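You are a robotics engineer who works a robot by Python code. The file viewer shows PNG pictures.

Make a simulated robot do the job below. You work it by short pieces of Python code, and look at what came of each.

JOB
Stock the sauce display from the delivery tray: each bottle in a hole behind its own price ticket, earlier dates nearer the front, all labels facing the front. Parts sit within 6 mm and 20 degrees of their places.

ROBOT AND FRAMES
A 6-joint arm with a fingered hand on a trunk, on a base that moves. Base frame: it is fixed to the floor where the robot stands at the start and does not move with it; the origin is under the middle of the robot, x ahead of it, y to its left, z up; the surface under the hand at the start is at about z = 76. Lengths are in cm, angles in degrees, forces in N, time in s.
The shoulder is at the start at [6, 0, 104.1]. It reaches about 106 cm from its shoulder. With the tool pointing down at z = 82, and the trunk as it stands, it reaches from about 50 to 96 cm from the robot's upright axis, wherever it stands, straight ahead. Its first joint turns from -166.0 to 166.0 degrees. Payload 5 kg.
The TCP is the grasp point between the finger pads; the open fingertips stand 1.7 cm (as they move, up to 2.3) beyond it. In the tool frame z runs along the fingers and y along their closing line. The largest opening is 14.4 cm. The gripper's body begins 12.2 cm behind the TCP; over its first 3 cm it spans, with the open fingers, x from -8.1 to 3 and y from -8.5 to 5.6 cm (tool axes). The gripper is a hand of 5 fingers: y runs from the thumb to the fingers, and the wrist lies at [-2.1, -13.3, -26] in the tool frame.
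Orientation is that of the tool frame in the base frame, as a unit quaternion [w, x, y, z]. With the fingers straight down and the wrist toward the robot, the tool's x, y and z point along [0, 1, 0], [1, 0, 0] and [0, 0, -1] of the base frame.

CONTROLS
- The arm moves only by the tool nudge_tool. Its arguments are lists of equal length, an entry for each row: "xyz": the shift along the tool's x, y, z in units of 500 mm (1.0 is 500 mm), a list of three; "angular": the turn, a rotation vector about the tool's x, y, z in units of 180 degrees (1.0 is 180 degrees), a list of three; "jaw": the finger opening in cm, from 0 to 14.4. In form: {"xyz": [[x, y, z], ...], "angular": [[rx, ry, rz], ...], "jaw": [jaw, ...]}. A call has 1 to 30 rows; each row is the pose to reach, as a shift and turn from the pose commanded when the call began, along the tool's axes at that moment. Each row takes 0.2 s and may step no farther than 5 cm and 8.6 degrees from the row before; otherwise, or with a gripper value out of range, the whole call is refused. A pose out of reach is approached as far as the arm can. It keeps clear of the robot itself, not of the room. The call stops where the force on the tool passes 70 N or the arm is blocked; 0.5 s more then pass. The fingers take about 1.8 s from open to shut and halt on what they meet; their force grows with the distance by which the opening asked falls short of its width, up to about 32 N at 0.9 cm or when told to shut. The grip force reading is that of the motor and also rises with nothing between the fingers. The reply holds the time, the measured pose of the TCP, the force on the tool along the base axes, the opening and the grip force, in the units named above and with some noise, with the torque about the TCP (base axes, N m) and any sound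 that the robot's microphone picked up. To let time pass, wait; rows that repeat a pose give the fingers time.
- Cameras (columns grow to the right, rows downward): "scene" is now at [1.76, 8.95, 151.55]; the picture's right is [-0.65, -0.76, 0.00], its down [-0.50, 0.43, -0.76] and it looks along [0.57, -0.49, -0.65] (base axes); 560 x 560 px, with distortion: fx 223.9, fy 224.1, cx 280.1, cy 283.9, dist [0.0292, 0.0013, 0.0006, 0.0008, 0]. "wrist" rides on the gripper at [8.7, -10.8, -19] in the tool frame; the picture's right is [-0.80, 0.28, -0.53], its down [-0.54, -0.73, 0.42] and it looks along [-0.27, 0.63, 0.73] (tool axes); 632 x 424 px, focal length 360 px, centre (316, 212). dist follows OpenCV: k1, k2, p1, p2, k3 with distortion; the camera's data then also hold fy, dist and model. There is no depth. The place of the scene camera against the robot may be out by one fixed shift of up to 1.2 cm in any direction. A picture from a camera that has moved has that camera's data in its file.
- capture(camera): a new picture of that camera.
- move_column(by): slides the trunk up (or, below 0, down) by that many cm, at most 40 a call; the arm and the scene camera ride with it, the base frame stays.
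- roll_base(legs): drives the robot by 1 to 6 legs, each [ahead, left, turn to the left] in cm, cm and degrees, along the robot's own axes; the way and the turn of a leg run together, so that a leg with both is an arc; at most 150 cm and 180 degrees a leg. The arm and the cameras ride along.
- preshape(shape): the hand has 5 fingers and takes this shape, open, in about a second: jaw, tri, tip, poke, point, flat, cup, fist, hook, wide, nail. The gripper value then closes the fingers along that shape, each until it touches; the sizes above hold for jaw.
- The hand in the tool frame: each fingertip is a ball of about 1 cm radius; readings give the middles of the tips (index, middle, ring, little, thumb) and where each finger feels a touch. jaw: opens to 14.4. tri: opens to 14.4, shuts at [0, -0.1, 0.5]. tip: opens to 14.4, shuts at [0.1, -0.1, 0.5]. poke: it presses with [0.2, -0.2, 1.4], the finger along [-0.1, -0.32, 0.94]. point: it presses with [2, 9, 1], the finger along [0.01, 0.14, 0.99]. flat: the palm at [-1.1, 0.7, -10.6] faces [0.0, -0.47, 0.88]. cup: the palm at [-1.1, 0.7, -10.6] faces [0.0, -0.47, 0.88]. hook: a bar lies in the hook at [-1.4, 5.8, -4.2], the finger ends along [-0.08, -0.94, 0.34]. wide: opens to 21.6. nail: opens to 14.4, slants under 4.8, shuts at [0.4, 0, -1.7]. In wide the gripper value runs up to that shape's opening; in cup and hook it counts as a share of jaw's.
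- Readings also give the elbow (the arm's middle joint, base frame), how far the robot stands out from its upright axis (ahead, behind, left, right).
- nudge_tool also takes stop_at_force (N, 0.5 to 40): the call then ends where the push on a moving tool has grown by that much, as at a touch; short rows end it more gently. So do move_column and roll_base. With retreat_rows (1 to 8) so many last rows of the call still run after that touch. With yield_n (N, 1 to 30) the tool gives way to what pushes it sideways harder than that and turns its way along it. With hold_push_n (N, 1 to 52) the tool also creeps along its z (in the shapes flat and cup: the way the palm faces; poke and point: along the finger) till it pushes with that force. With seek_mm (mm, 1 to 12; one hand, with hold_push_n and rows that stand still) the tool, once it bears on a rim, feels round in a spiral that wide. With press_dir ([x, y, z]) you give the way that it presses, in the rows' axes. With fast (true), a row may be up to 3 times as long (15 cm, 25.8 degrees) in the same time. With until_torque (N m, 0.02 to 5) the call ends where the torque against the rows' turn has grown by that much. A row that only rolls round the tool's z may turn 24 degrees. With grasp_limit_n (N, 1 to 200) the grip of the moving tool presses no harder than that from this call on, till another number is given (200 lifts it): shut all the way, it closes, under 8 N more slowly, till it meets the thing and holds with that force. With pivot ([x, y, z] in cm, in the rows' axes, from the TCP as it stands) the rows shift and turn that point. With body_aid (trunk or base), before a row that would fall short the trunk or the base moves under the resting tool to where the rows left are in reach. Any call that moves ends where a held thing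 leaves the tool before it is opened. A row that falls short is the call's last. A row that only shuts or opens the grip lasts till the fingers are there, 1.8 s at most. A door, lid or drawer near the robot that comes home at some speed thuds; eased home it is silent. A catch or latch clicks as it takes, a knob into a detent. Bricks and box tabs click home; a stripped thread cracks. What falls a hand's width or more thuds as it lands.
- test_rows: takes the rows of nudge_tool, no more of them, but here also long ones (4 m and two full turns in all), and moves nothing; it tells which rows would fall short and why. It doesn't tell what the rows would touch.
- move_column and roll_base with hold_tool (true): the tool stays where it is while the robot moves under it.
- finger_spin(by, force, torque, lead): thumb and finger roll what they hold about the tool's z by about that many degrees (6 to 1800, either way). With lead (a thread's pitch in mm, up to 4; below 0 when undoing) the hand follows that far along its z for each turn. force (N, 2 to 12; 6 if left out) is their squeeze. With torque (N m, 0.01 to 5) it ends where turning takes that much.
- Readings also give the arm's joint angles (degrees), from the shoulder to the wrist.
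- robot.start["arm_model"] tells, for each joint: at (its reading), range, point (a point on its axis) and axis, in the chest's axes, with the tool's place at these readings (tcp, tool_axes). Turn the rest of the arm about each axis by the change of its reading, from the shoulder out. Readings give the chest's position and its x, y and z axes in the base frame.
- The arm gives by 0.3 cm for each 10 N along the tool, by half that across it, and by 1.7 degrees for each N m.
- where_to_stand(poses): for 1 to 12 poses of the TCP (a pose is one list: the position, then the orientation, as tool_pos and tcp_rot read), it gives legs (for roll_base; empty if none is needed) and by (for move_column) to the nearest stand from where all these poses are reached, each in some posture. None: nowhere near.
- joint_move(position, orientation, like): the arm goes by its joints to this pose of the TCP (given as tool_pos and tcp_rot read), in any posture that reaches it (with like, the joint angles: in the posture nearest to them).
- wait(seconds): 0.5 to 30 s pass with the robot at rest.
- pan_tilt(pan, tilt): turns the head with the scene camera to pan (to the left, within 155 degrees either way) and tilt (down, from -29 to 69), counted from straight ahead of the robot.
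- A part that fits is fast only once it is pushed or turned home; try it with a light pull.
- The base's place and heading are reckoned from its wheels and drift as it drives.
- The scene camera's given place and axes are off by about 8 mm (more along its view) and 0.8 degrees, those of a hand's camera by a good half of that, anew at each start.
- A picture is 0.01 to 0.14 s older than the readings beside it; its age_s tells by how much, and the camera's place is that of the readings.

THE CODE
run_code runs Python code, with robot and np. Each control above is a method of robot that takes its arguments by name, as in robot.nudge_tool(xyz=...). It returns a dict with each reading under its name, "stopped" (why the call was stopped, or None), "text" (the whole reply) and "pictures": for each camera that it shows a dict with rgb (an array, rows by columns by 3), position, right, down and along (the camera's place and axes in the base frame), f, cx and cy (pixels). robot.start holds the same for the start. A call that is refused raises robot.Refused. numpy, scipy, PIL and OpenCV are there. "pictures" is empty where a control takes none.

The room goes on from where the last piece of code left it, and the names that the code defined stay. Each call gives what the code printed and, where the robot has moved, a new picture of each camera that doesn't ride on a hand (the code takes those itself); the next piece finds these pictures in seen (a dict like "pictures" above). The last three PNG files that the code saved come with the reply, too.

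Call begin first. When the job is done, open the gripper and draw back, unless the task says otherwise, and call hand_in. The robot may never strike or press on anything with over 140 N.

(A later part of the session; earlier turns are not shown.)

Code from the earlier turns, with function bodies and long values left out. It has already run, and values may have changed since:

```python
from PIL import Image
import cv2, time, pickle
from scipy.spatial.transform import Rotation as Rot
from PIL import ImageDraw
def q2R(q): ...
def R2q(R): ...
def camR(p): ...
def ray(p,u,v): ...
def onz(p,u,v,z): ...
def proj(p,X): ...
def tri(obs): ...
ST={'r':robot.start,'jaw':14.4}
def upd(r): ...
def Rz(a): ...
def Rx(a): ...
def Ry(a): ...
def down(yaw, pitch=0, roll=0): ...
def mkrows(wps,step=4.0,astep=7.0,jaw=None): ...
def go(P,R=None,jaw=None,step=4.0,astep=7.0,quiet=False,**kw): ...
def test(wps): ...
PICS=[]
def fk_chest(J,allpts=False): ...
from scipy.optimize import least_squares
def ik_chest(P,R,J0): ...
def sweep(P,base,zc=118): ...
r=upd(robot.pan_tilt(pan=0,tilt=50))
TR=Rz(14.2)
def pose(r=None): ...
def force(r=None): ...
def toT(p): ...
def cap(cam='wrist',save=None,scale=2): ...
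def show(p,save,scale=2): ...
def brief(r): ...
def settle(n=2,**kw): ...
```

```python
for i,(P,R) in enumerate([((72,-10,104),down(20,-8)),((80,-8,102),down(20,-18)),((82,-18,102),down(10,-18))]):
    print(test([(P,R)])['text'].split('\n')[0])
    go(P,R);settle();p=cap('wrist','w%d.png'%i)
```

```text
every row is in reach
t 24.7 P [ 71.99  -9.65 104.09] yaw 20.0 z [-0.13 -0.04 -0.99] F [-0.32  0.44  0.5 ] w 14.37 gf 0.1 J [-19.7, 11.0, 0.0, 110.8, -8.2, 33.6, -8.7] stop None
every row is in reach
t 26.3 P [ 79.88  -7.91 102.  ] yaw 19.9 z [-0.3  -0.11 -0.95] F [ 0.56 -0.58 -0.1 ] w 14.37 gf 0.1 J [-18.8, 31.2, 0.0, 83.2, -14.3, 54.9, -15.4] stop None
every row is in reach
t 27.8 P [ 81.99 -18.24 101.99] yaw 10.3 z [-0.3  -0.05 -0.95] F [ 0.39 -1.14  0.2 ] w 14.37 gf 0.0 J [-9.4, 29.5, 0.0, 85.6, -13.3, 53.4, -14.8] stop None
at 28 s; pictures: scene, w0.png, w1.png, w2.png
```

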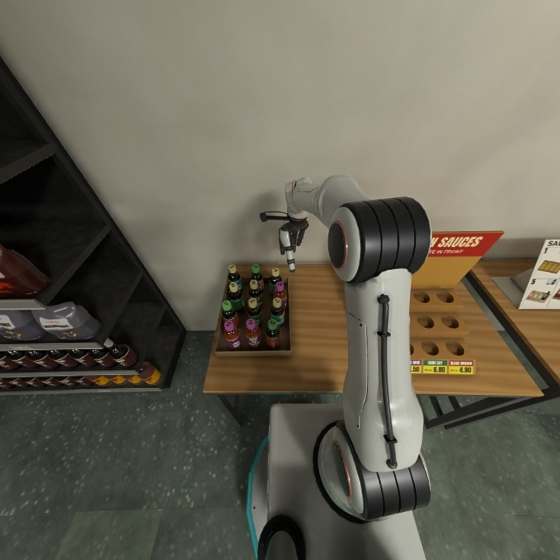

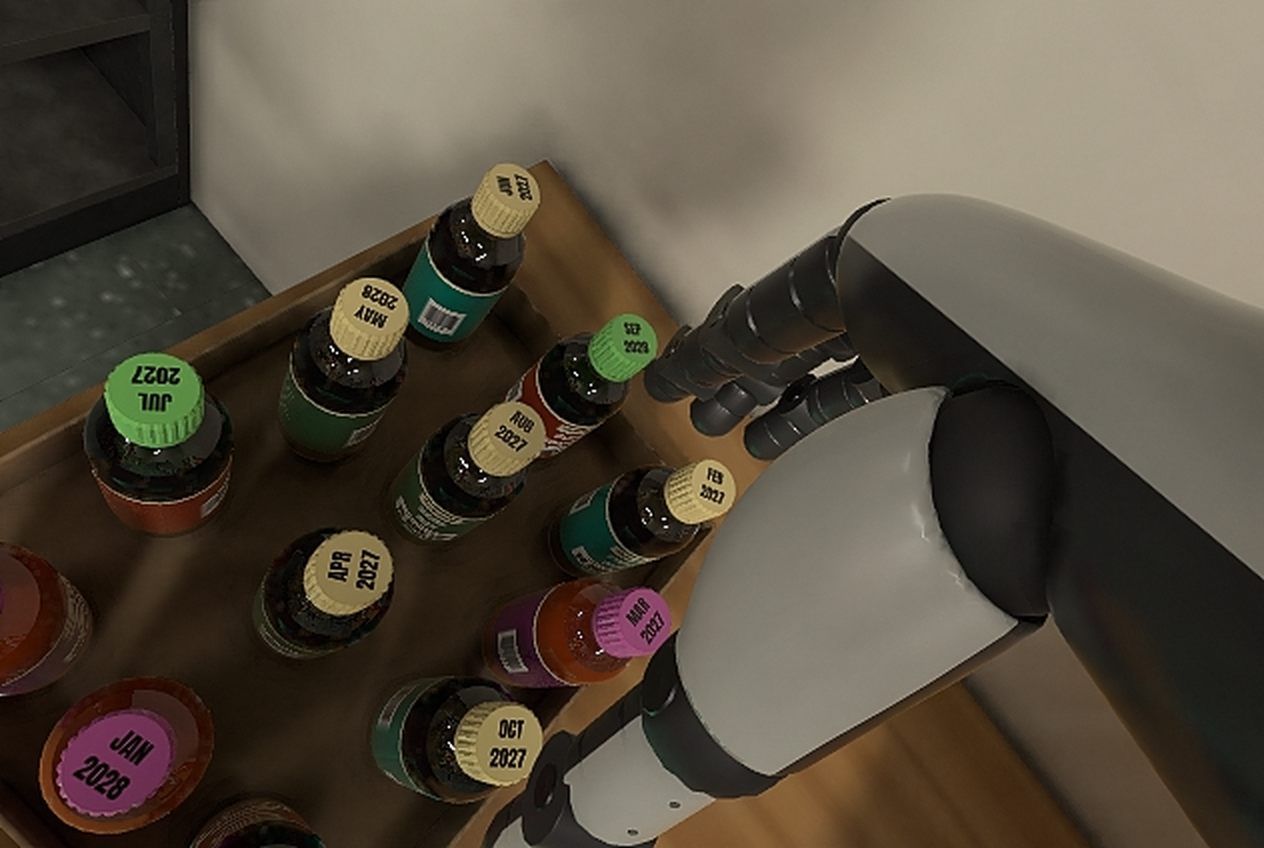

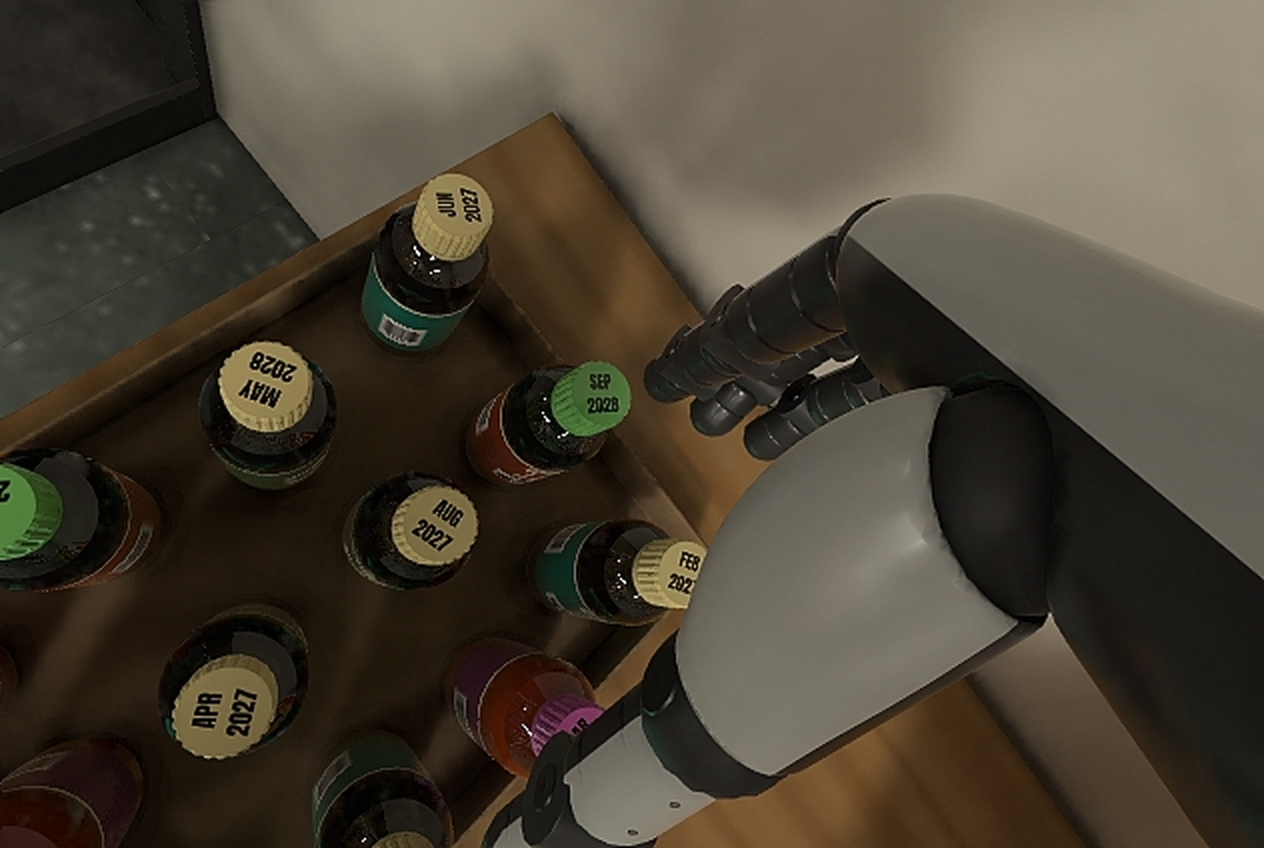

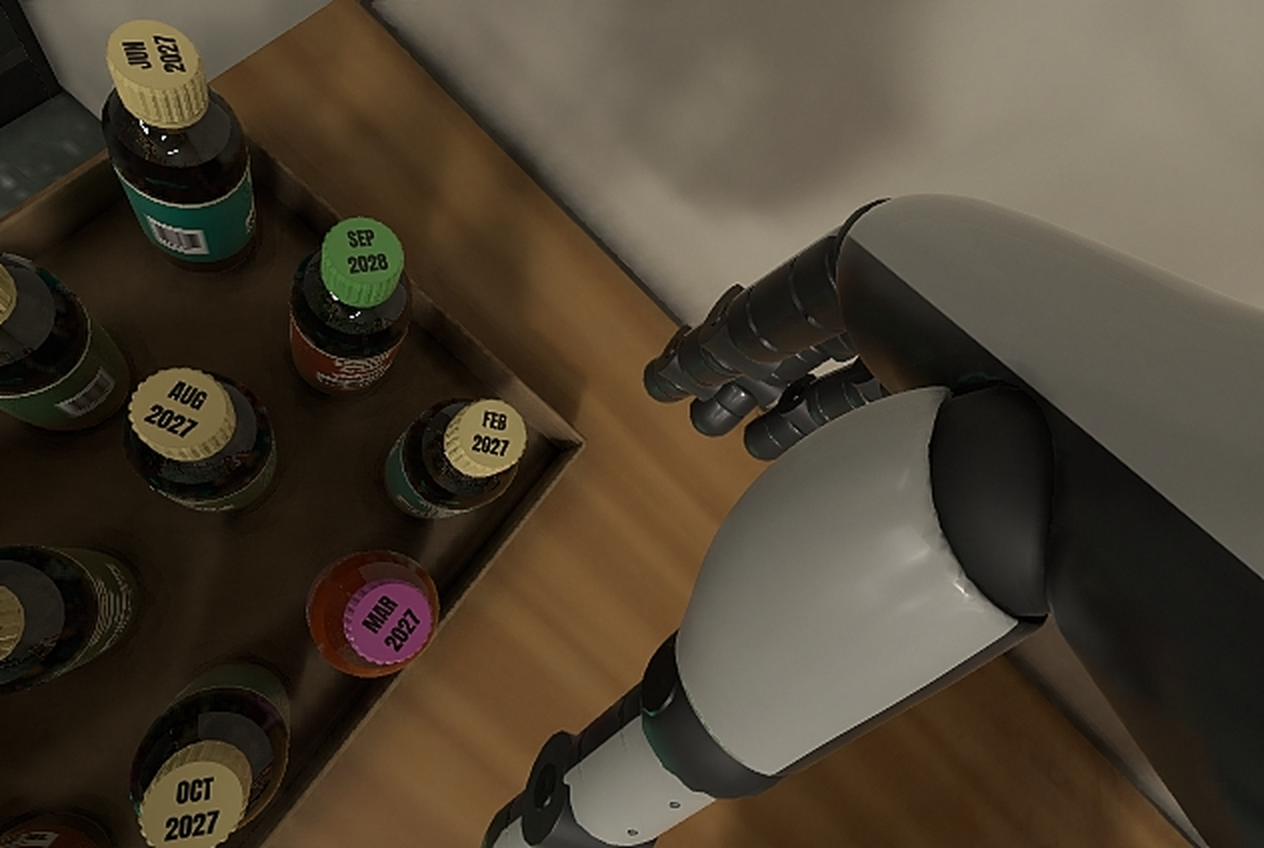

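```python
views=[((76,-17,104),down(45,-10)),((74,-6,104),down(80,-10)),((70,-2,103),down(105,-10)),((68,-12,106),down(50,-25)),((72,-18,106),down(0,-20)),((76,-12,106),down(-35,-15)),((80,-6,104),down(-60,-10))]
for i,(P,R) in enumerate(views):
    t=test([(P,R)])['text'].split('\n')[0];print(t)
    if not t.startswith('every'): continue
    go(P,R);settle();p=cap('wrist')
def sheet(ps,name,cols=2,scale=1):
    ims=[Image.fromarray(p['rgb']) if isinstance(p,dict) else p for p in ps]
    w,h=ims[0].size;rows=(len(ims)+cols-1)//cols
    S=Image.new('RGB',(w*cols,h*rows))
    for i,im in enumerate(ims): S.paste(im,((i%cols)*w,(i//cols)*h))
    if scale!=1: S=S.resize((int(S.width*scale),int(S.height*scale)),Image.LANCZOS)
    S.save(name)
sheet(PICS[4:],'sheet.png')
for p in PICS: print(p['id'],p['tR'].T@(p['position']-p['tp']),(p['tR'].T@camR(p)).T.ravel().round(3).tolist())
```

```text
every row is in reach
t 29.9 P [ 76.09 -16.88 104.02] yaw 45.2 z [-0.11 -0.13 -0.98] F [-0.85  0.09  0.8 ] w 14.37 gf 0.1 J [-7.5, 18.5, 0.0, 100.2, 11.3, 48.3, -65.4] stop None
every row is in reach
t 31.9 P [ 74.17  -5.92 103.93] yaw 80.0 z [-0.03 -0.17 -0.98] F [-1.33 -0.85  0.9 ] w 14.37 gf 0.1 J [-16.4, 26.2, 0.0, 89.1, 11.9, 64.7, -95.9] stop None
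every row is in reach
t 33.7 P [ 69.7   -2.01 103.09] yaw 105.4 z [ 0.04 -0.17 -0.98] F [ 0.22 -0.46  0.5 ] w 14.37 gf 0.1 J [-21.1, 28.8, 0.0, 86.6, 8.4, 76.5, -118.4] stop None
every row is in reach
t 36.3 P [ 68.15 -12.12 105.86] yaw 49.7 z [-0.27 -0.31 -0.91] F [ 0.51 -0.39  0.2 ] w 14.37 gf 0.1 J [-18.4, 16.5, 0.0, 98.4, -9.2, 63.9, -52.3] stop None
every row is in reach
t 39.0 P [ 72.13 -17.89 105.85] yaw -0.3 z [-0.35 -0.   -0.94] F [-0.34 -0.29 -1.  ] w 14.37 gf 0.0 J [-12.7, 13.9, 0.0, 102.0, -20.2, 56.0, 1.3] stop None
every row is in reach
t 41.2 P [ 76.05 -11.96 106.33] yaw -34.9 z [-0.21  0.15 -0.97] F [0.31 0.39 0.6 ] w 14.37 gf 0.1 J [-22.2, 19.8, 0.0, 94.1, -40.0, 65.3, 51.0] stop None
every row is in reach
t 43.0 P [ 79.82  -5.96 103.96] yaw -60.2 z [-0.09  0.14 -0.99] F [-0.24  0.14 -0.2 ] w 14.37 gf 0.0 J [-30.0, 35.1, 0.0, 75.6, -53.8, 85.6, 75.5] stop None
0 [  8.61 -10.99 -18.79] [-0.798, 0.282, -0.533, -0.54, -0.726, 0.426, -0.266, 0.628, 0.732]
1 [  8.68 -10.91 -18.86] [-0.797, 0.282, -0.534, -0.541, -0.727, 0.423, -0.269, 0.626, 0.732]
2 [  8.55 -10.79 -18.93] [-0.798, 0.282, -0.533, -0.541, -0.726, 0.425, -0.267, 0.627, 0.732]
3 [  8.65 -10.61 -19.02] [-0.796, 0.284, -0.534, -0.542, -0.727, 0.422, -0.268, 0.626, 0.733]
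4 [  8.63 -10.92 -19.  ] [-0.797, 0.285, -0.533, -0.542, -0.726, 0.422, -0.266, 0.626, 0.733]
5 [  8.85 -10.85 -18.82] [-0.797, 0.284, -0.534, -0.543, -0.724, 0.425, -0.266, 0.628, 0.731]
6 [  8.67 -10.94 -18.92] [-0.795, 0.285, -0.535, -0.544, -0.726, 0.421, -0.268, 0.625, 0.733]
7 [  8.8  -10.8  -18.87] [-0.797, 0.282, -0.534, -0.542, -0.725, 0.425, -0.268, 0.628, 0.731]
8 [  8.64 -10.88 -19.  ] [-0.797, 0.282, -0.534, -0.541, -0.727, 0.424, -0.269, 0.627, 0.731]
9 [  8.59 -10.84 -18.93] [-0.796, 0.282, -0.535, -0.542, -0.726, 0.424, -0.269, 0.627, 0.731]
10 [  8.7  -10.66 -18.97] [-0.797, 0.286, -0.532, -0.543, -0.725, 0.424, -0.264, 0.627, 0.733]
at 43 s; pictures: scene, sheet.png
```

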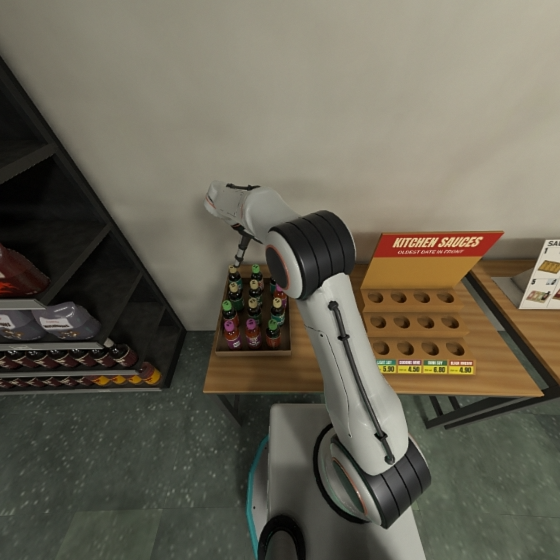

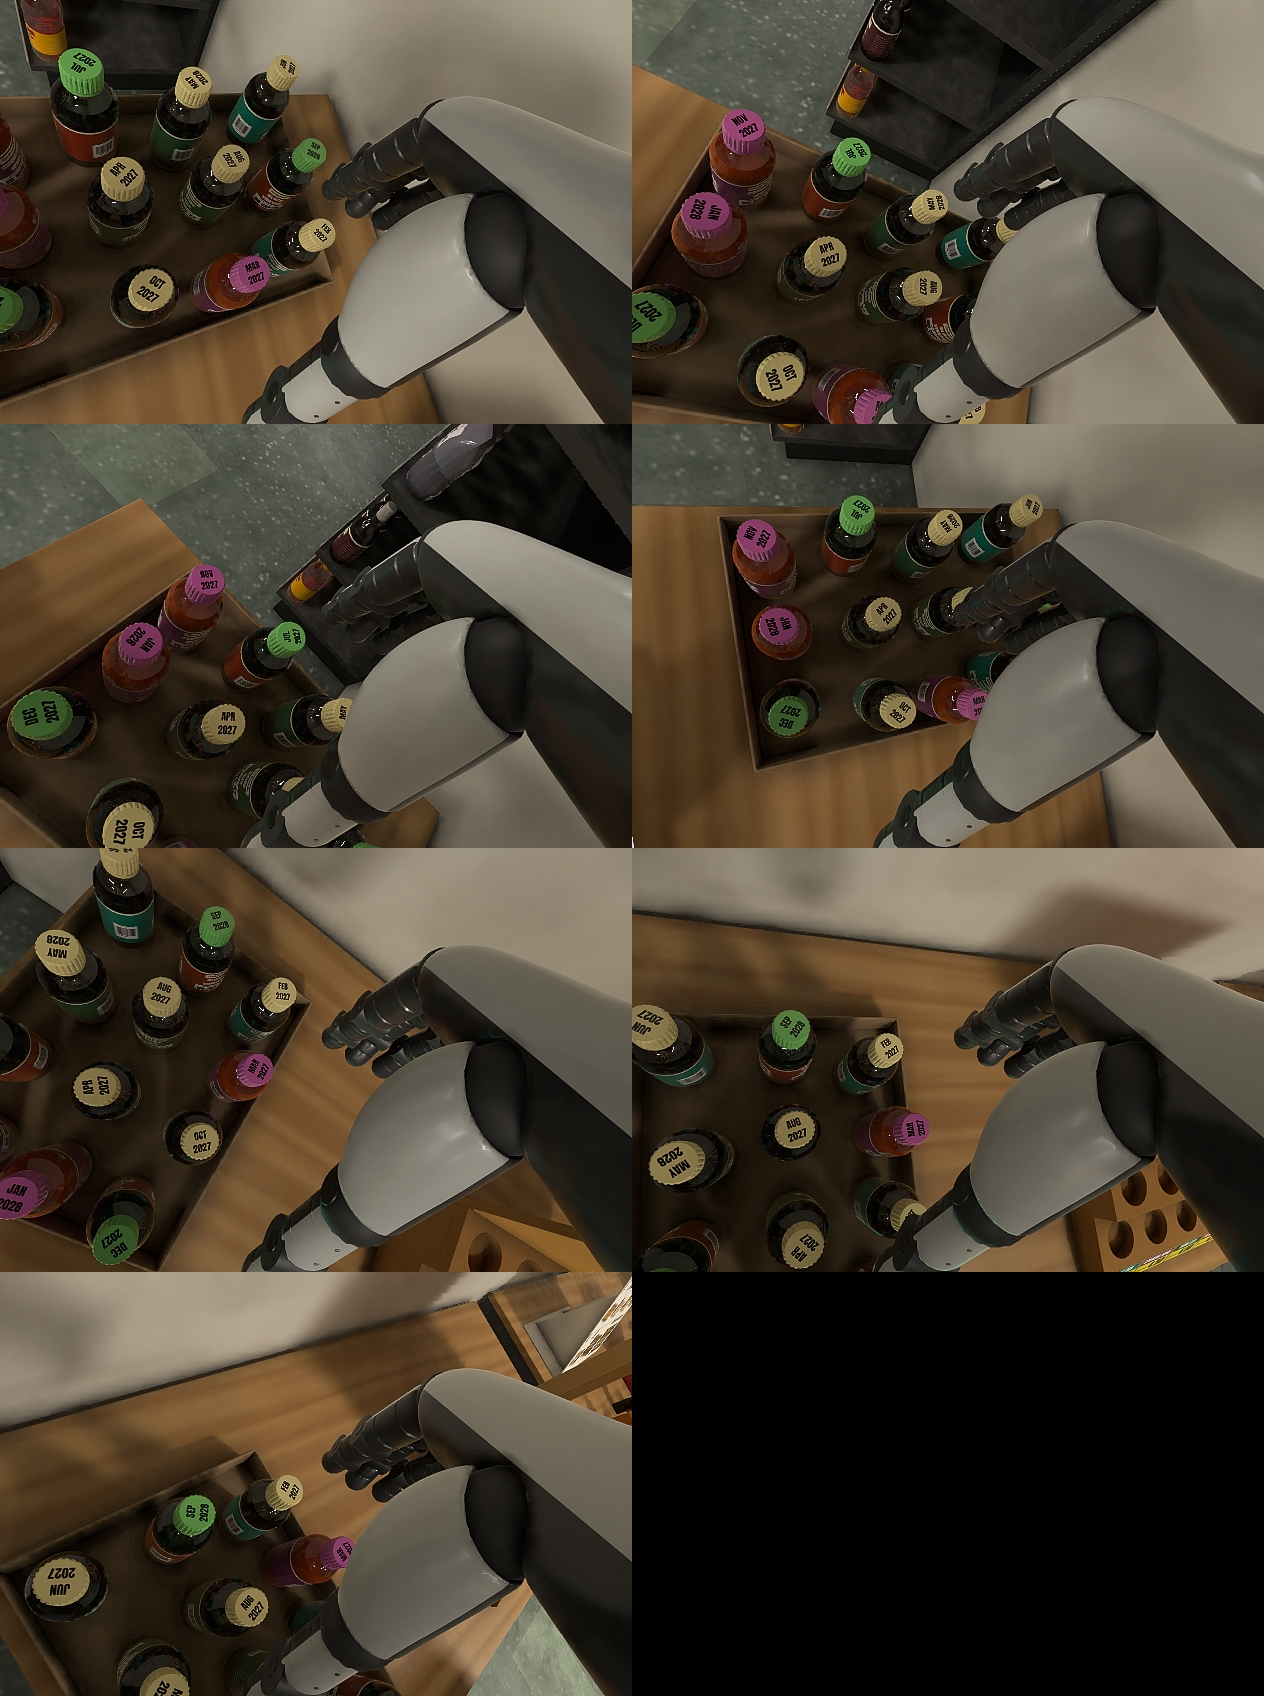

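```python
names=['0L','0M','0R','1L','1M','1R','2L','2M','2R','3L','3M','3R']
clk={0:{'0L':(226,378),'0M':(349,515),'0R':(455,664),'1L':(371,274),'1M':(502,424),'1R':(613,568),'2L':(511,249),'2M':(611,351),'2R':(708,504),'3L':(603,185)},
1:{'0M':(112,766),'1L':(155,386),'1M':(351,567),'1R':(507,742),'2L':(372,307),'2M':(515,431),'2R':(645,621),'3L':(513,188),'3M':(633,338),'3R':(712,486)},
2:{'1M':(222,712),'2L':(266,379),'2M':(440,524),'3L':(457,204),'3M':(600,392)},
3:{'1R':(192,808),'2M':(178,408),'2R':(391,623),'3L':(152,54),'3M':(363,249),'3R':(492,434)},
7:{'0L':(2*(754-632),2*(536-424)),'0M':(2*(777-632),2*(628-424)),'0R':(2*(787-632),2*(716-424))}}
CAP={}
for n in names:
    X,e=tri([(PICS[i],c[n][0]/2,c[n][1]/2) for i,c in clk.items() if n in c]);CAP[n]=X;print(n,X,e)
def rect(p,X,half=2.2,res=0.04,yaw=0):
    n=int(round(2*half/res));g=(np.arange(n)-(n-1)/2)*res
    # image up = +a, image right = -b
    U,V=np.meshgrid(g,g);L=np.stack([-V,-U,0*U],-1).reshape(-1,3)@Rz(yaw).T+X
    uv=proj(p,L).reshape(n,n,2).astype(np.float32)-PXO
    return cv2.remap(p['rgb'],uv[...,0],uv[...,1],cv2.INTER_CUBIC,borderValue=(0,0,0))
PXO=0.5
S=np.vstack([np.hstack([rect(p,CAP[n]) for n in names]) for p in PICS])
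Image.fromarray(S).save('caps.png')
```

```text
0L [57.64  3.56 94.32] [0.13, 0.13]
0M [58.54 -4.11 93.77] [0.04, 0.11, 0.12]
0R [ 58.32 -11.82  93.94] [0.18, 0.18]
1L [67.06  6.18 93.45] [0.07, 0.07]
1M [68.23 -3.91 93.02] [0.17, 0.1, 0.08]
1R [ 68.43 -13.64  92.91] [0.09, 0.06, 0.04]
2L [76.4   4.94 93.09] [0.11, 0.09, 0.05]
2M [78.01 -3.59 93.07] [0.11, 0.05, 0.03, 0.08]
2R [ 76.9  -14.76  92.9 ] [0.06, 0.02, 0.08]
3L [87.39  6.96 93.19] [0.1, 0.04, 0.07, 0.07]
3M [87.43 -3.52 93.1 ] [0.06, 0.04, 0.08]
3R [ 85.33 -12.68  92.92] [0.03, 0.03]
at 43 s; pictures: caps.png
```

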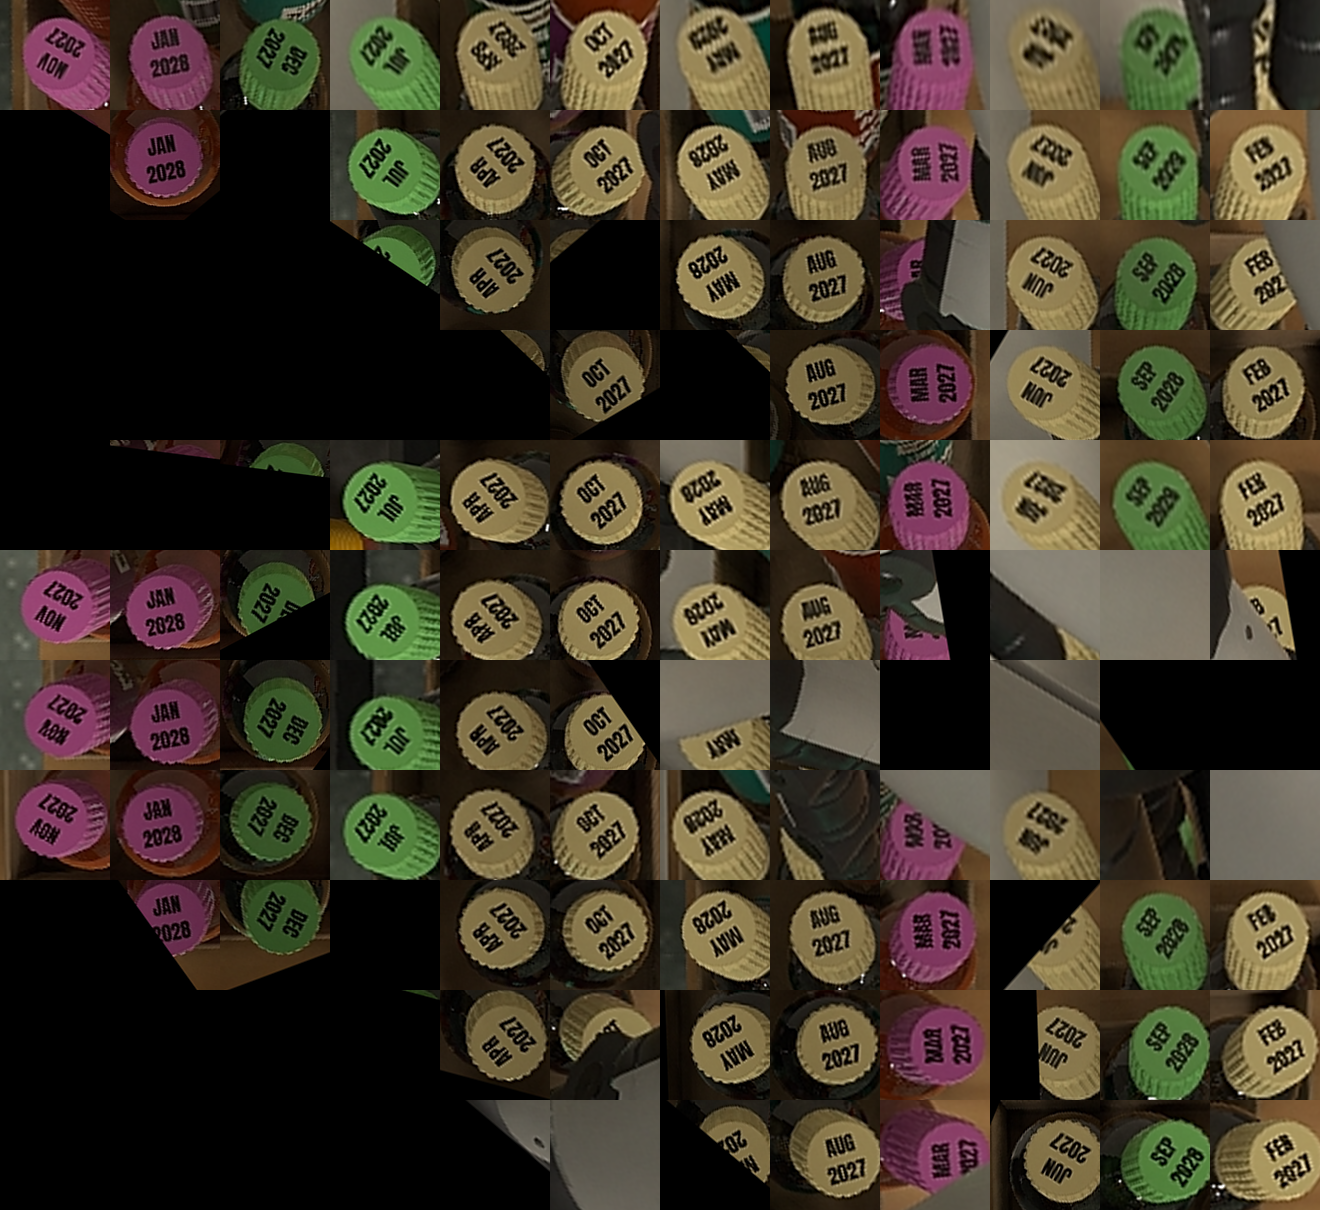

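```python
best={'0L':7,'0M':7,'0R':7,'1L':1,'1M':8,'1R':4,'2L':2,'2M':9,'2R':3,'3L':10,'3M':9,'3R':3}
def gray(im): return im.astype(np.float32).max(2)
def match(p,X,T,half=2.2,res=0.04):
    im=cv2.GaussianBlur(gray(rect(p,X,half,res)),(0,0),1.2)
    n=T.shape[0];m=np.zeros((n,n),np.float32);cv2.circle(m,(n//2,n//2),n//2-1,1,-1)
    c=cv2.matchTemplate(im,T,cv2.TM_CCOEFF_NORMED,mask=m);c=np.nan_to_num(c,nan=-1,posinf=-1,neginf=-1)
    j,i=np.unravel_index(c.argmax(),c.shape);sc=c[j,i];di=dj=0
    if 0<i<c.shape[1]-1 and 0<j<c.shape[0]-1:
        di=0.5*(c[j,i-1]-c[j,i+1])/(c[j,i-1]-2*sc+c[j,i+1]);dj=0.5*(c[j-1,i]-c[j+1,i])/(c[j-1,i]-2*sc+c[j+1,i])
    u=(i+di-(c.shape[1]-1)/2)*res;v=(j+dj-(c.shape[0]-1)/2)*res
    return X+np.array([-v,-u,0]),sc
TMP={};OBS=[]
for n in names:
    TMP[n]=cv2.GaussianBlur(gray(rect(PICS[best[n]],CAP[n],1.32)),(0,0),1.5)
    out=[]
    for p in PICS:
        uv=proj(p,CAP[n])[0]
        if not(15<uv[0]<617 and 15<uv[1]<409): continue
        X,sc=match(p,CAP[n],TMP[n]);out.append((p['id'],round(float(sc),2)))
        if sc>0.72: OBS.append((p['id'],n,proj(p,X)[0]))
    print(n,out)
def corr(p,c,d=None,src='cam'):
    q=dict(p)
    if src=='cam': Rc=camR(p);Pc=p['position']
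    else: Rc=p['tR']@NOMR;Pc=p['tp']+p['tR']@NOMP
    Pc=Pc+Rc@c[:3];Rc=Rc@Rot.from_rotvec(np.radians(c[3:6])).as_matrix()
    if d is not None:
        Pc=Pc+d[:3];Rc=Rot.from_rotvec(np.radians(d[3:])).as_matrix()@Rc
    q['position']=Pc;q['right'],q['down'],q['along']=Rc.T
    if len(c)>6: q['f']=p['f']*(1+c[6]/100)
    return q
NOMP=np.mean([p['tR'].T@(p['position']-p['tp']) for p in PICS],0);NOMR=Rot.from_matrix([p['tR'].T@camR(p) for p in PICS]).mean().as_matrix()
for src in('cam','tool'):
    def f(x):
        c=x[:7];X=x[7:].reshape(-1,3);Q={i:corr(PICS[i],c,src=src) for i in set(o[0] for o in OBS)}
        return np.r_[np.concatenate([proj(Q[i],X[names.index(n)])[0]-uv for i,n,uv in OBS]),c[:3]/0.5*.5,c[3:6]/0.5*.5,c[6]/0.5*.5]
    s_=least_squares(f,np.r_[np.zeros(7),np.concatenate([CAP[n] for n in names])],loss='soft_l1')
    print(src,s_.x[:7],'rms',np.sqrt(np.mean(s_.fun[:-7]**2)));print(s_.x[7:].reshape(-1,3).T)
```

```text
0L [(0, 0.96), (5, 0.98), (6, 0.98), (7, 1.0)]
0M [(0, 0.98), (1, 0.98), (5, 0.98), (6, 0.98), (7, 1.0)]
0R [(0, 0.97), (6, 0.98), (7, 0.99), (8, 0.99)]
1L [(0, 0.98), (1, 0.99), (4, 0.98), (5, 0.97), (6, 0.95), (7, 0.97)]
1M [(0, 0.95), (1, 0.96), (2, 0.96), (4, 0.97), (5, 0.97), (6, 0.97), (7, 0.97), (8, 0.99), (9, 0.95)]
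1R [(0, 0.94), (1, 0.92), (3, 0.99), (4, 0.99), (5, 0.98), (7, 0.96), (8, 0.96), (9, 0.45), (10, -0.0)]
2L [(0, 0.97), (1, 0.98), (2, 0.99), (4, 0.97), (5, 0.95), (6, 0.7), (7, 0.97), (8, 0.99), (9, 0.99)]
2M [(0, 0.94), (1, 0.94), (2, 0.96), (3, 0.91), (4, 0.9), (5, 0.92), (6, 0.26), (7, 0.33), (8, 0.94), (9, 0.99), (10, 0.93)]
2R [(0, 0.97), (1, 0.98), (2, 0.28), (3, 1.0), (4, 0.98), (7, 0.87), (8, 0.98), (9, 0.97), (10, 0.85)]
3L [(0, 0.63), (1, 0.8), (2, 0.85), (3, 0.73), (4, 0.35), (5, 0.27), (6, 0.19), (7, 0.69), (10, 1.0)]
3M [(0, 0.6), (1, 0.82), (2, 0.91), (3, 0.89), (4, 0.92), (5, 0.11), (7, 0.32), (8, 0.92), (9, 1.0), (10, 0.9)]
3R [(0, 0.33), (1, 0.96), (2, 0.78), (3, 0.99), (4, 0.95), (7, 0.17), (8, 0.94), (9, 0.97), (10, 0.96)]
cam [-0.2   0.65  0.33  0.01 -0.16 -0.3   0.04] rms 0.3981968188993015
[[ 57.36  58.34  58.14  66.6   67.6   68.24  75.82  77.44  76.36  86.86  86.77  84.67]
 [  3.1   -4.76 -12.59   5.65  -4.22 -14.19   4.4   -3.48 -15.07   7.22  -3.35 -12.98]
 [ 93.1   92.95  92.9   93.08  92.85  92.75  92.95  92.84  92.8   93.01  92.86  92.82]]
tool [ 0.23  0.27  0.02 -0.22 -0.49 -0.58 -0.34] rms 0.6300294196279417
[[ 57.39  58.4   58.21  66.64  67.66  68.3   75.87  77.42  76.37  86.7   86.69  84.62]
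 [  3.19  -4.72 -12.53   5.77  -4.14 -14.1    4.54  -3.39 -14.92   7.3   -3.21 -12.8 ]
 [ 93.56  93.51  93.58  93.56  93.47  93.61  93.43  93.55  93.57  93.65  93.53  93.53]]
at 43 s; pictures: none, as the robot has not moved
```

```python
go((70,-20,112),down(-30,0))
views=[((58,-52,112),down(-25,0)),((57,-66,108),down(-25,0)),((56,-80,108),down(-25,0)),((58,-74,110),down(-65,0)),((60,-60,110),down(-90,0)),((60,-76,112),down(10,0))]
n0=len(PICS)
for i,(P,R) in enumerate(views):
    t=test([(P,R)])['text'].split('\n')[0];print(t)
    if not t.startswith('every'): continue
    go(P,R);settle();p=cap('wrist')
sheet(PICS[n0:],'sheet.png')
```

```text
t 44.9 P [ 69.81 -20.05 111.95] yaw -29.6 z [ 0.    0.01 -1.  ] F [-0.07 -0.53  0.3 ] w 14.37 gf 0.1 J [-22.3, -2.5, 0.0, 117.3, -54.6, 55.4, 60.7] stop None
every row is in reach
t 47.9 P [ 58.03 -52.3  112.01] yaw -25.2 z [ 0.   -0.01 -1.  ] F [-0.14 -0.24  0.7 ] w 14.37 gf 0.0 J [33.3, -19.7, 0.0, 132.9, 0.2, 34.8, -23.1] stop None
every row is in reach
t 50.2 P [ 56.98 -65.8  108.09] yaw -25.0 z [ 0. -0. -1.] F [ 0.22  0.78 -0.6 ] w 14.37 gf 0.0 J [50.9, -2.7, 0.0, 123.4, 23.9, 33.6, -58.5] stop None
every row is in reach
t 52.1 P [ 56.03 -80.04 107.69] yaw -25.0 z [ 0.  0. -1.] F [-0.03  1.33  0.6 ] w 14.37 gf 0.0 J [62.1, 14.6, 0.0, 103.0, 25.5, 43.2, -72.7] stop None
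every row is in reach
t 54.5 P [ 58.02 -73.89 110.09] yaw -65.1 z [ 0. -0. -1.] F [0.7  0.07 1.1 ] w 14.37 gf 0.1 J [45.0, 3.1, 0.0, 113.8, -34.1, 34.7, 29.9] stop None
every row is in reach
t 56.3 P [ 59.86 -59.6  110.24] yaw -90.2 z [ 0. -0. -1.] F [ 0.12 -0.48  0.2 ] w 14.37 gf 0.0 J [21.1, -0.9, 0.0, 118.2, -60.8, 66.0, 74.0] stop None
every row is in reach
t 60.2 P [ 60.23 -76.27 111.97] yaw 10.4 z [ 0. -0. -1.] F [ 0.34 -0.12 -0.1 ] w 14.37 gf 0.0 J [60.3, 21.5, 0.0, 87.3, 18.7, 74.4, -107.1] stop None
at 61 s; pictures: scene, sheet.png
```

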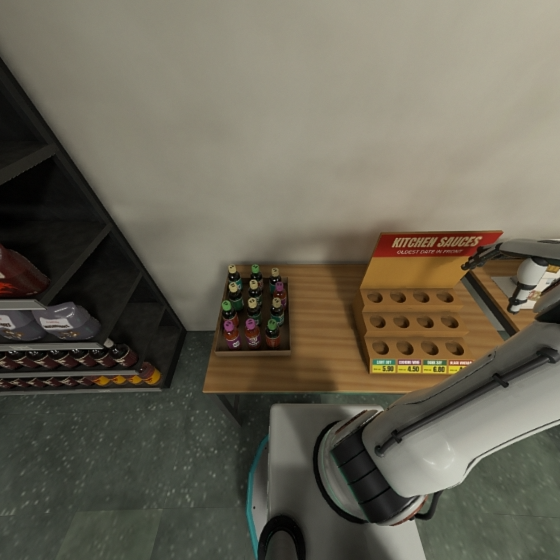

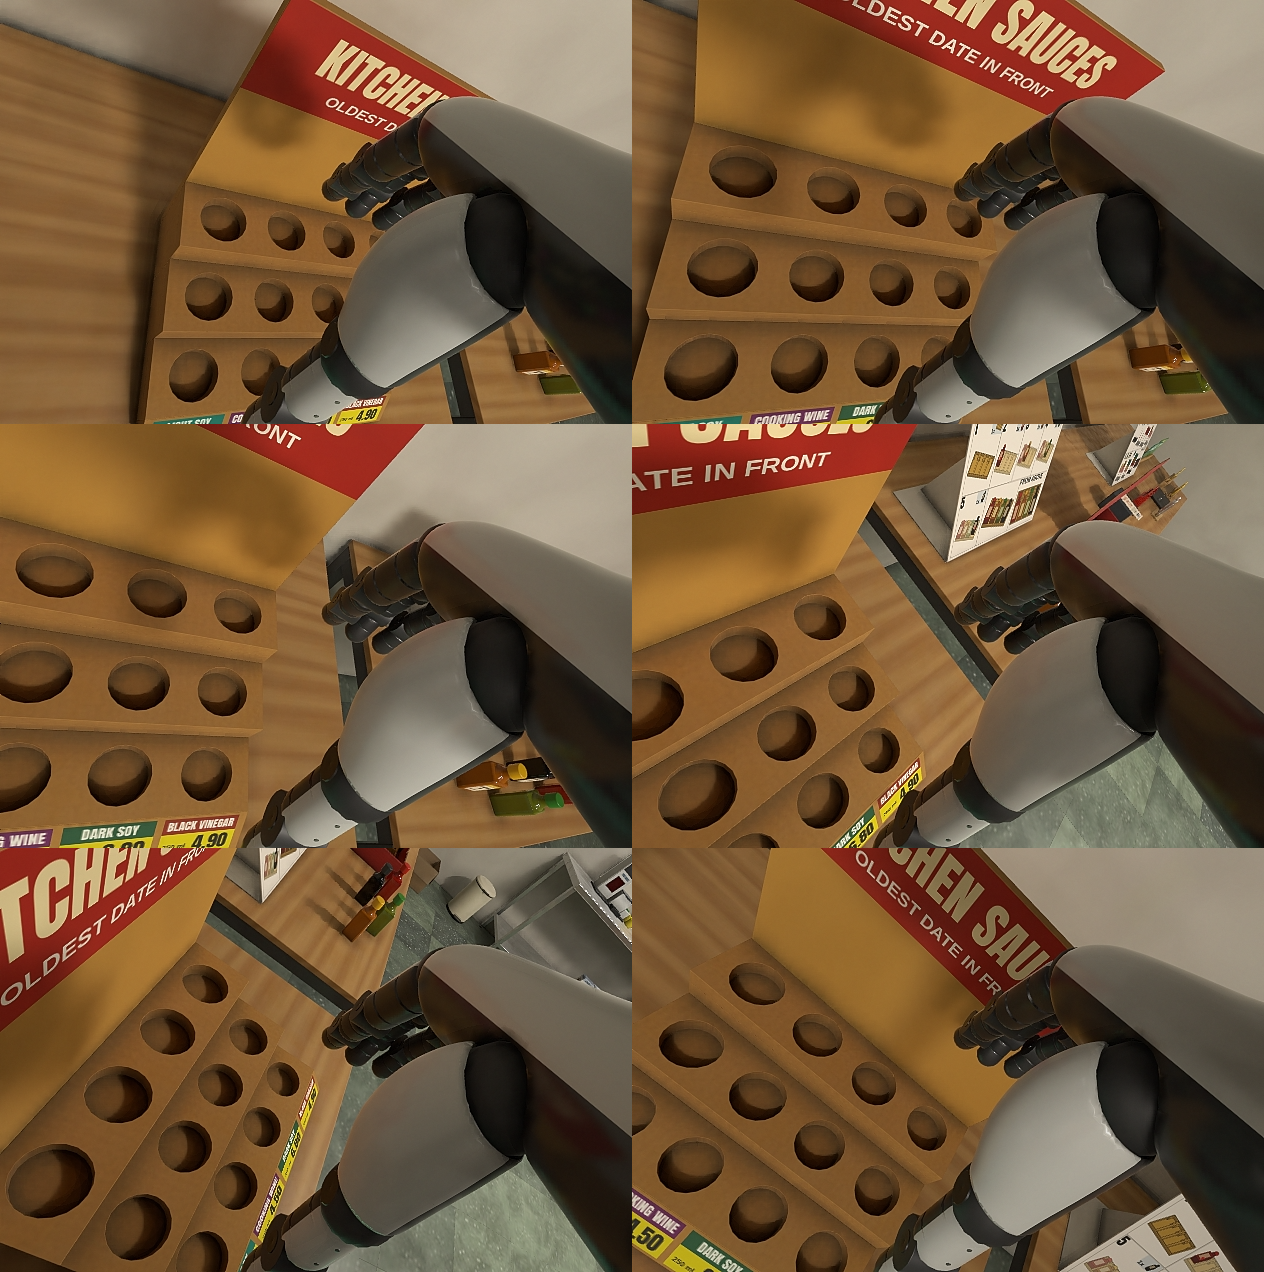

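```python
CAL=np.array([-0.2,0.65,0.33,0.01,-0.16,-0.3,0.04])
hc={11:{(2,0):(223,219),(2,1):(286,231),(1,0):(209,297),(1,1):(274,301),(0,0):(193,376)},
12:{(2,0):(743-632,171),(2,1):(833-632,190),(2,2):(905-632,205),(1,0):(722-632,268),(1,1):(816-632,277),(1,2):(891-632,284),(0,0):(701-632,368),(0,1):(799-632,364),(0,2):(876-632,361)},
13:{(2,1):(55,570-424),(2,2):(157,593-424),(2,3):(237,610-424),(1,2):(138,686-424),(1,3):(222,692-424),(0,2):(119,777-424),(0,3):(206,773-424)},
15:{(2,0):(51,1180-848),(2,1):(118,1094-848),(2,2):(167,1031-848),(2,3):(205,984-848),(1,0):(138,1226-848),(1,1):(185,1146-848),(1,2):(220,1084-848),(1,3):(248,1036-848),(0,1):(235,1185-848),(0,2):(262,1126-848),(0,3):(283,1079-848)}}
H0={}
for k in [(i,j) for i in range(3) for j in range(4)]:
    X,e=tri([(corr(PICS[i],CAL),*c[k]) for i,c in hc.items() if k in c]);H0[k]=X;print(k,X,e)
def hole(D,i,j):
    return np.array(D[:3])+Rz(D[3])@np.array([i*D[4],-j*D[5],i*D[6]])
s_=least_squares(lambda D:np.concatenate([hole(D,*k)-X for k,X in H0.items()]),[56,-53,81,0,8.8,9.2,5]);D=np.r_[s_.x,2.85];print(D)
def circ(X,r,n=48):
    t=np.linspace(0,2*np.pi,n,endpoint=False);return X+r*np.stack([np.cos(t),np.sin(t),0*t],1)
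def overlay(p,curves,scale=2,col=(0,255,255),box=None):
    im=Image.fromarray(p['rgb']).resize((int(p['rgb'].shape[1]*scale),int(p['rgb'].shape[0]*scale)),Image.BICUBIC);d=ImageDraw.Draw(im)
    for c in curves:
        for u,v in proj(p,c)*scale: d.ellipse([u-.8,v-.8,u+.8,v+.8],fill=col)
    if box: im=im.crop([int(b*scale) for b in box])
    return im
overlay(corr(PICS[12],CAL),[circ(hole(D,i,j),D[7]) for i in range(3) for j in range(4)],3,box=(0,100,400,424)).save('o.png')
```

```text
(0, 0) [ 54.97 -53.81  80.62] [0.03, 0.03]
(0, 1) [ 55.15 -63.2   80.38] [0.12, 0.12]
(0, 2) [ 55.1  -72.31  80.62] [0.18, 0.32, 0.27]
(0, 3) [ 55.26 -81.44  80.85] [0.15, 0.15]
(1, 0) [ 63.86 -53.83  85.07] [0.08, 0.14, 0.11]
(1, 1) [ 63.9  -63.07  85.  ] [0.03, 0.11, 0.09]
(1, 2) [ 63.89 -72.38  84.74] [0.08, 0.36, 0.3]
(1, 3) [ 64.04 -81.58  84.99] [0.21, 0.21]
(2, 0) [ 72.62 -53.66  89.92] [0.04, 0.05, 0.08]
(2, 1) [ 72.71 -62.87  89.71] [0.06, 0.14, 0.16, 0.11]
(2, 2) [ 72.87 -72.12  89.67] [0.12, 0.2, 0.11]
(2, 3) [ 72.86 -81.26  89.79] [0.09, 0.09]
[ 54.98 -53.88  80.53   0.54   8.82   9.22   4.58   2.85]
at 61 s; pictures: o.png
```

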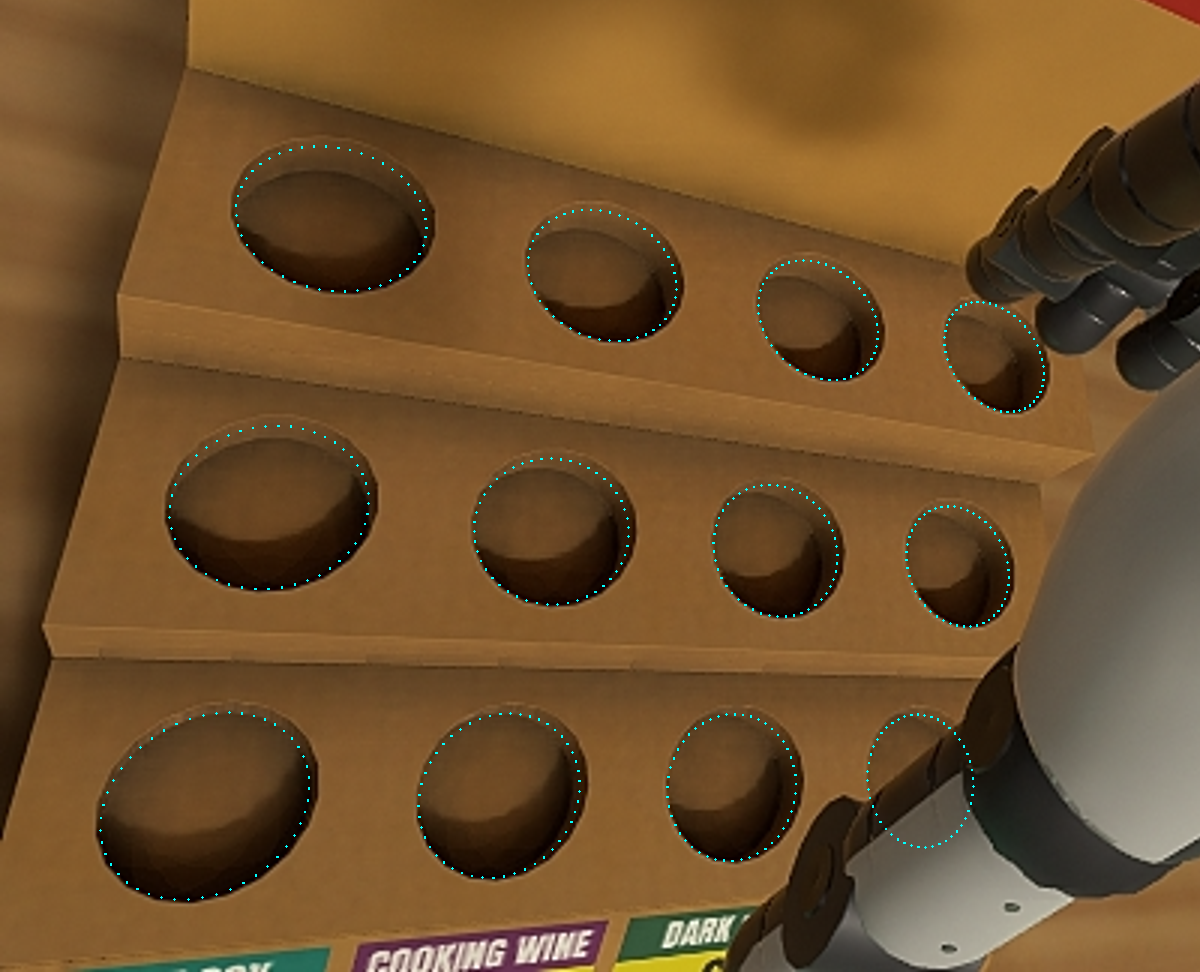

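```python
HM=np.zeros((424,632),np.uint8)
cv2.fillPoly(HM,[np.array([(316,185),(335,158),(365,136),(415,108),(440,93),(480,92),(632,148),(632,424),(236,424),(240,405),(272,360),(318,325),(335,305),(345,270),(370,235),(345,222),(335,205)],np.int32)],1)
def samp(img,uv):
    uv=(uv-PXO).astype(np.float32);return cv2.remap(img,uv[...,0],uv[...,1],cv2.INTER_CUBIC)
def rim_edges(p,D,w=0.35):
    g=np.log(p['rgb'].astype(np.float32).mean(2)+12);out=[]
    t=np.linspace(0,2*np.pi,40,endpoint=False);rs=D[7]+np.linspace(-w,w,29)
    for i in range(3):
        for j in range(4):
            C=hole(D,i,j);X=C+rs[None,:,None]*np.stack([np.cos(t),np.sin(t),0*t],1)[:,None,:]
            uv=proj(p,X.reshape(-1,3)).reshape(len(t),len(rs),2)
            v=samp(g,uv);dv=np.gradient(v,axis=1)
            for k in range(len(t)):
                u0=uv[k,14]
                if not(5<u0[0]<627 and 5<u0[1]<419) or HM[int(u0[1]),int(u0[0])]: continue
                m=dv[k].argmax()
                if m<2 or m>26: continue
                con=v[k,min(m+6,28)]-v[k,max(m-6,0)]
                if con<0.1: continue
                out.append((i,j,uv[k,m],con))
    return out
def jointfit(CAL,D,edges,prior=True):
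    ids=sorted(set(o[0] for o in OBS)|set(edges))
    E={i:(np.array([e[0] for e in es]),np.array([e[1] for e in es]),np.array([e[2] for e in es])) for i,es in edges.items()}
    oi=np.array([o[0] for o in OBS]);on=np.array([names.index(o[1]) for o in OBS]);ou=np.array([o[2] for o in OBS])
    def f(x):
        c=x[:7];Dd=x[7:15];X=np.c_[x[16:40].reshape(-1,2),np.full(12,x[15])];dd=x[40:].reshape(-1,6);res=[]
        for k,i in enumerate(ids):
            q=corr(PICS[i],c,dd[k])
            m=oi==i
            if m.any(): res.append(((proj(q,X[on[m]])-ou[m])/0.4).ravel())
            if i in E:
                I,J,UV=E[i];C=np.array(Dd[:3])+np.stack([I*Dd[4],-J*Dd[5],I*Dd[6]],1)@Rz(Dd[3]).T
                d=np.c_[(UV-[q['cx'],q['cy']])/q['f'],np.ones(len(UV))]@camR(q).T
                Y=q['position']+d*((C[:,2]-q['position'][2])/d[:,2])[:,None]
                res.append((np.linalg.norm(Y-C,axis=1)-Dd[7])/0.08)
        res+=[c[:3]/0.4,c[3:6]/0.4,[c[6]/0.1],(dd[:,:3]/0.03).ravel(),(dd[:,3:]/0.05).ravel()]
        return np.concatenate(res)
    x0=np.r_[CAL,D,93,np.concatenate([CAP[n][:2] for n in names]),np.zeros(6*len(ids))]
    s_=least_squares(f,x0,loss='soft_l1',max_nfev=30)
    cov=np.linalg.inv(s_.jac.T@s_.jac);sd=np.sqrt(np.diag(cov))
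    print('cal',s_.x[:7],'sd',sd[:7]);print('D',s_.x[7:15],'sd',sd[7:15],'capz',s_.x[15],sd[15],'rms',np.sqrt(np.mean(s_.fun**2)))
    return s_.x,ids
D[7]=2.95;D[2]+=0.15
for it in range(2):
    edges={i:rim_edges(corr(PICS[i],CAL),D,0.35 if it==0 else 0.25) for i in range(11,17)}
    x,ids=jointfit(CAL,D,edges);CAL=x[:7];D=x[7:15]
print(x[16:40].reshape(-1,2).T);print(x[40:].reshape(-1,6))
overlay(corr(PICS[12],CAL),[circ(hole(D,i,j),D[7]) for i in range(3) for j in range(4)],3,box=(0,100,400,424)).save('o.png')
q=corr(PICS[12],CAL);tips=np.array(q['r']['fingertips'])@q['tR'].T+q['tp']
overlay(q,[np.array([T+1.0*(np.cos(a)*q['right']+np.sin(a)*q['down']) for a in np.linspace(0,6.28,24)]) for T in tips],4,box=(220,150,450,424)).save('o2.png')
```

```text
cal [-0.27  0.47  0.39 -0.28 -0.02 -0.35 -0.05] sd [0.07 0.06 0.12 0.07 0.06 0.08 0.09]
D [ 54.98 -54.    80.92   0.43   8.77   9.17   4.5    3.01] sd [0.05 0.04 0.14 0.09 0.02 0.02 0.02 0.01] capz 92.8549297687418 0.13296175894946258 rms 0.7384177463790713
cal [-0.25  0.48  0.37 -0.26 -0.04 -0.33 -0.03] sd [0.07 0.05 0.12 0.07 0.05 0.08 0.09]
D [ 55.   -53.99  80.91   0.42   8.77   9.18   4.5    3.01] sd [0.04 0.04 0.13 0.09 0.02 0.02 0.02 0.01] capz 92.87175643676886 0.13195632939139007 rms 0.4736806700393727
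[[ 57.39  58.36  58.14  66.69  67.63  68.24  75.88  77.45  76.36  86.91  86.77  84.65]
 [  3.21  -4.71 -12.55   5.75  -4.21 -14.16   4.41  -3.5  -15.06   7.2   -3.38 -12.99]]
[[-0.04  0.02  0.    0.02  0.04  0.1 ]
 [-0.   -0.01 -0.   -0.01  0.01  0.03]
 [-0.02 -0.02 -0.01 -0.03  0.05  0.01]
 [-0.03 -0.    0.   -0.01  0.05 -0.03]
 [ 0.01  0.01 -0.01  0.01 -0.01  0.  ]
 [ 0.03 -0.04  0.06 -0.02 -0.05 -0.06]
 [-0.    0.03 -0.02  0.02  0.   -0.  ]
 [ 0.02 -0.   -0.   -0.01 -0.04  0.  ]
 [-0.    0.01  0.    0.02  0.01  0.02]
 [ 0.02  0.    0.    0.   -0.04  0.01]
 [ 0.01 -0.01  0.01 -0.01 -0.01 -0.01]
 [-0.01  0.    0.03 -0.05  0.    0.02]
 [-0.01 -0.03 -0.07  0.    0.03 -0.04]
 [ 0.06 -0.   -0.    0.01 -0.14 -0.01]
 [-0.01 -0.01  0.01 -0.02  0.01 -0.03]
 [ 0.01  0.    0.05 -0.   -0.02 -0.  ]
 [-0.    0.04 -0.07  0.05  0.01  0.05]]
at 61 s; pictures: o.png, o2.png
```

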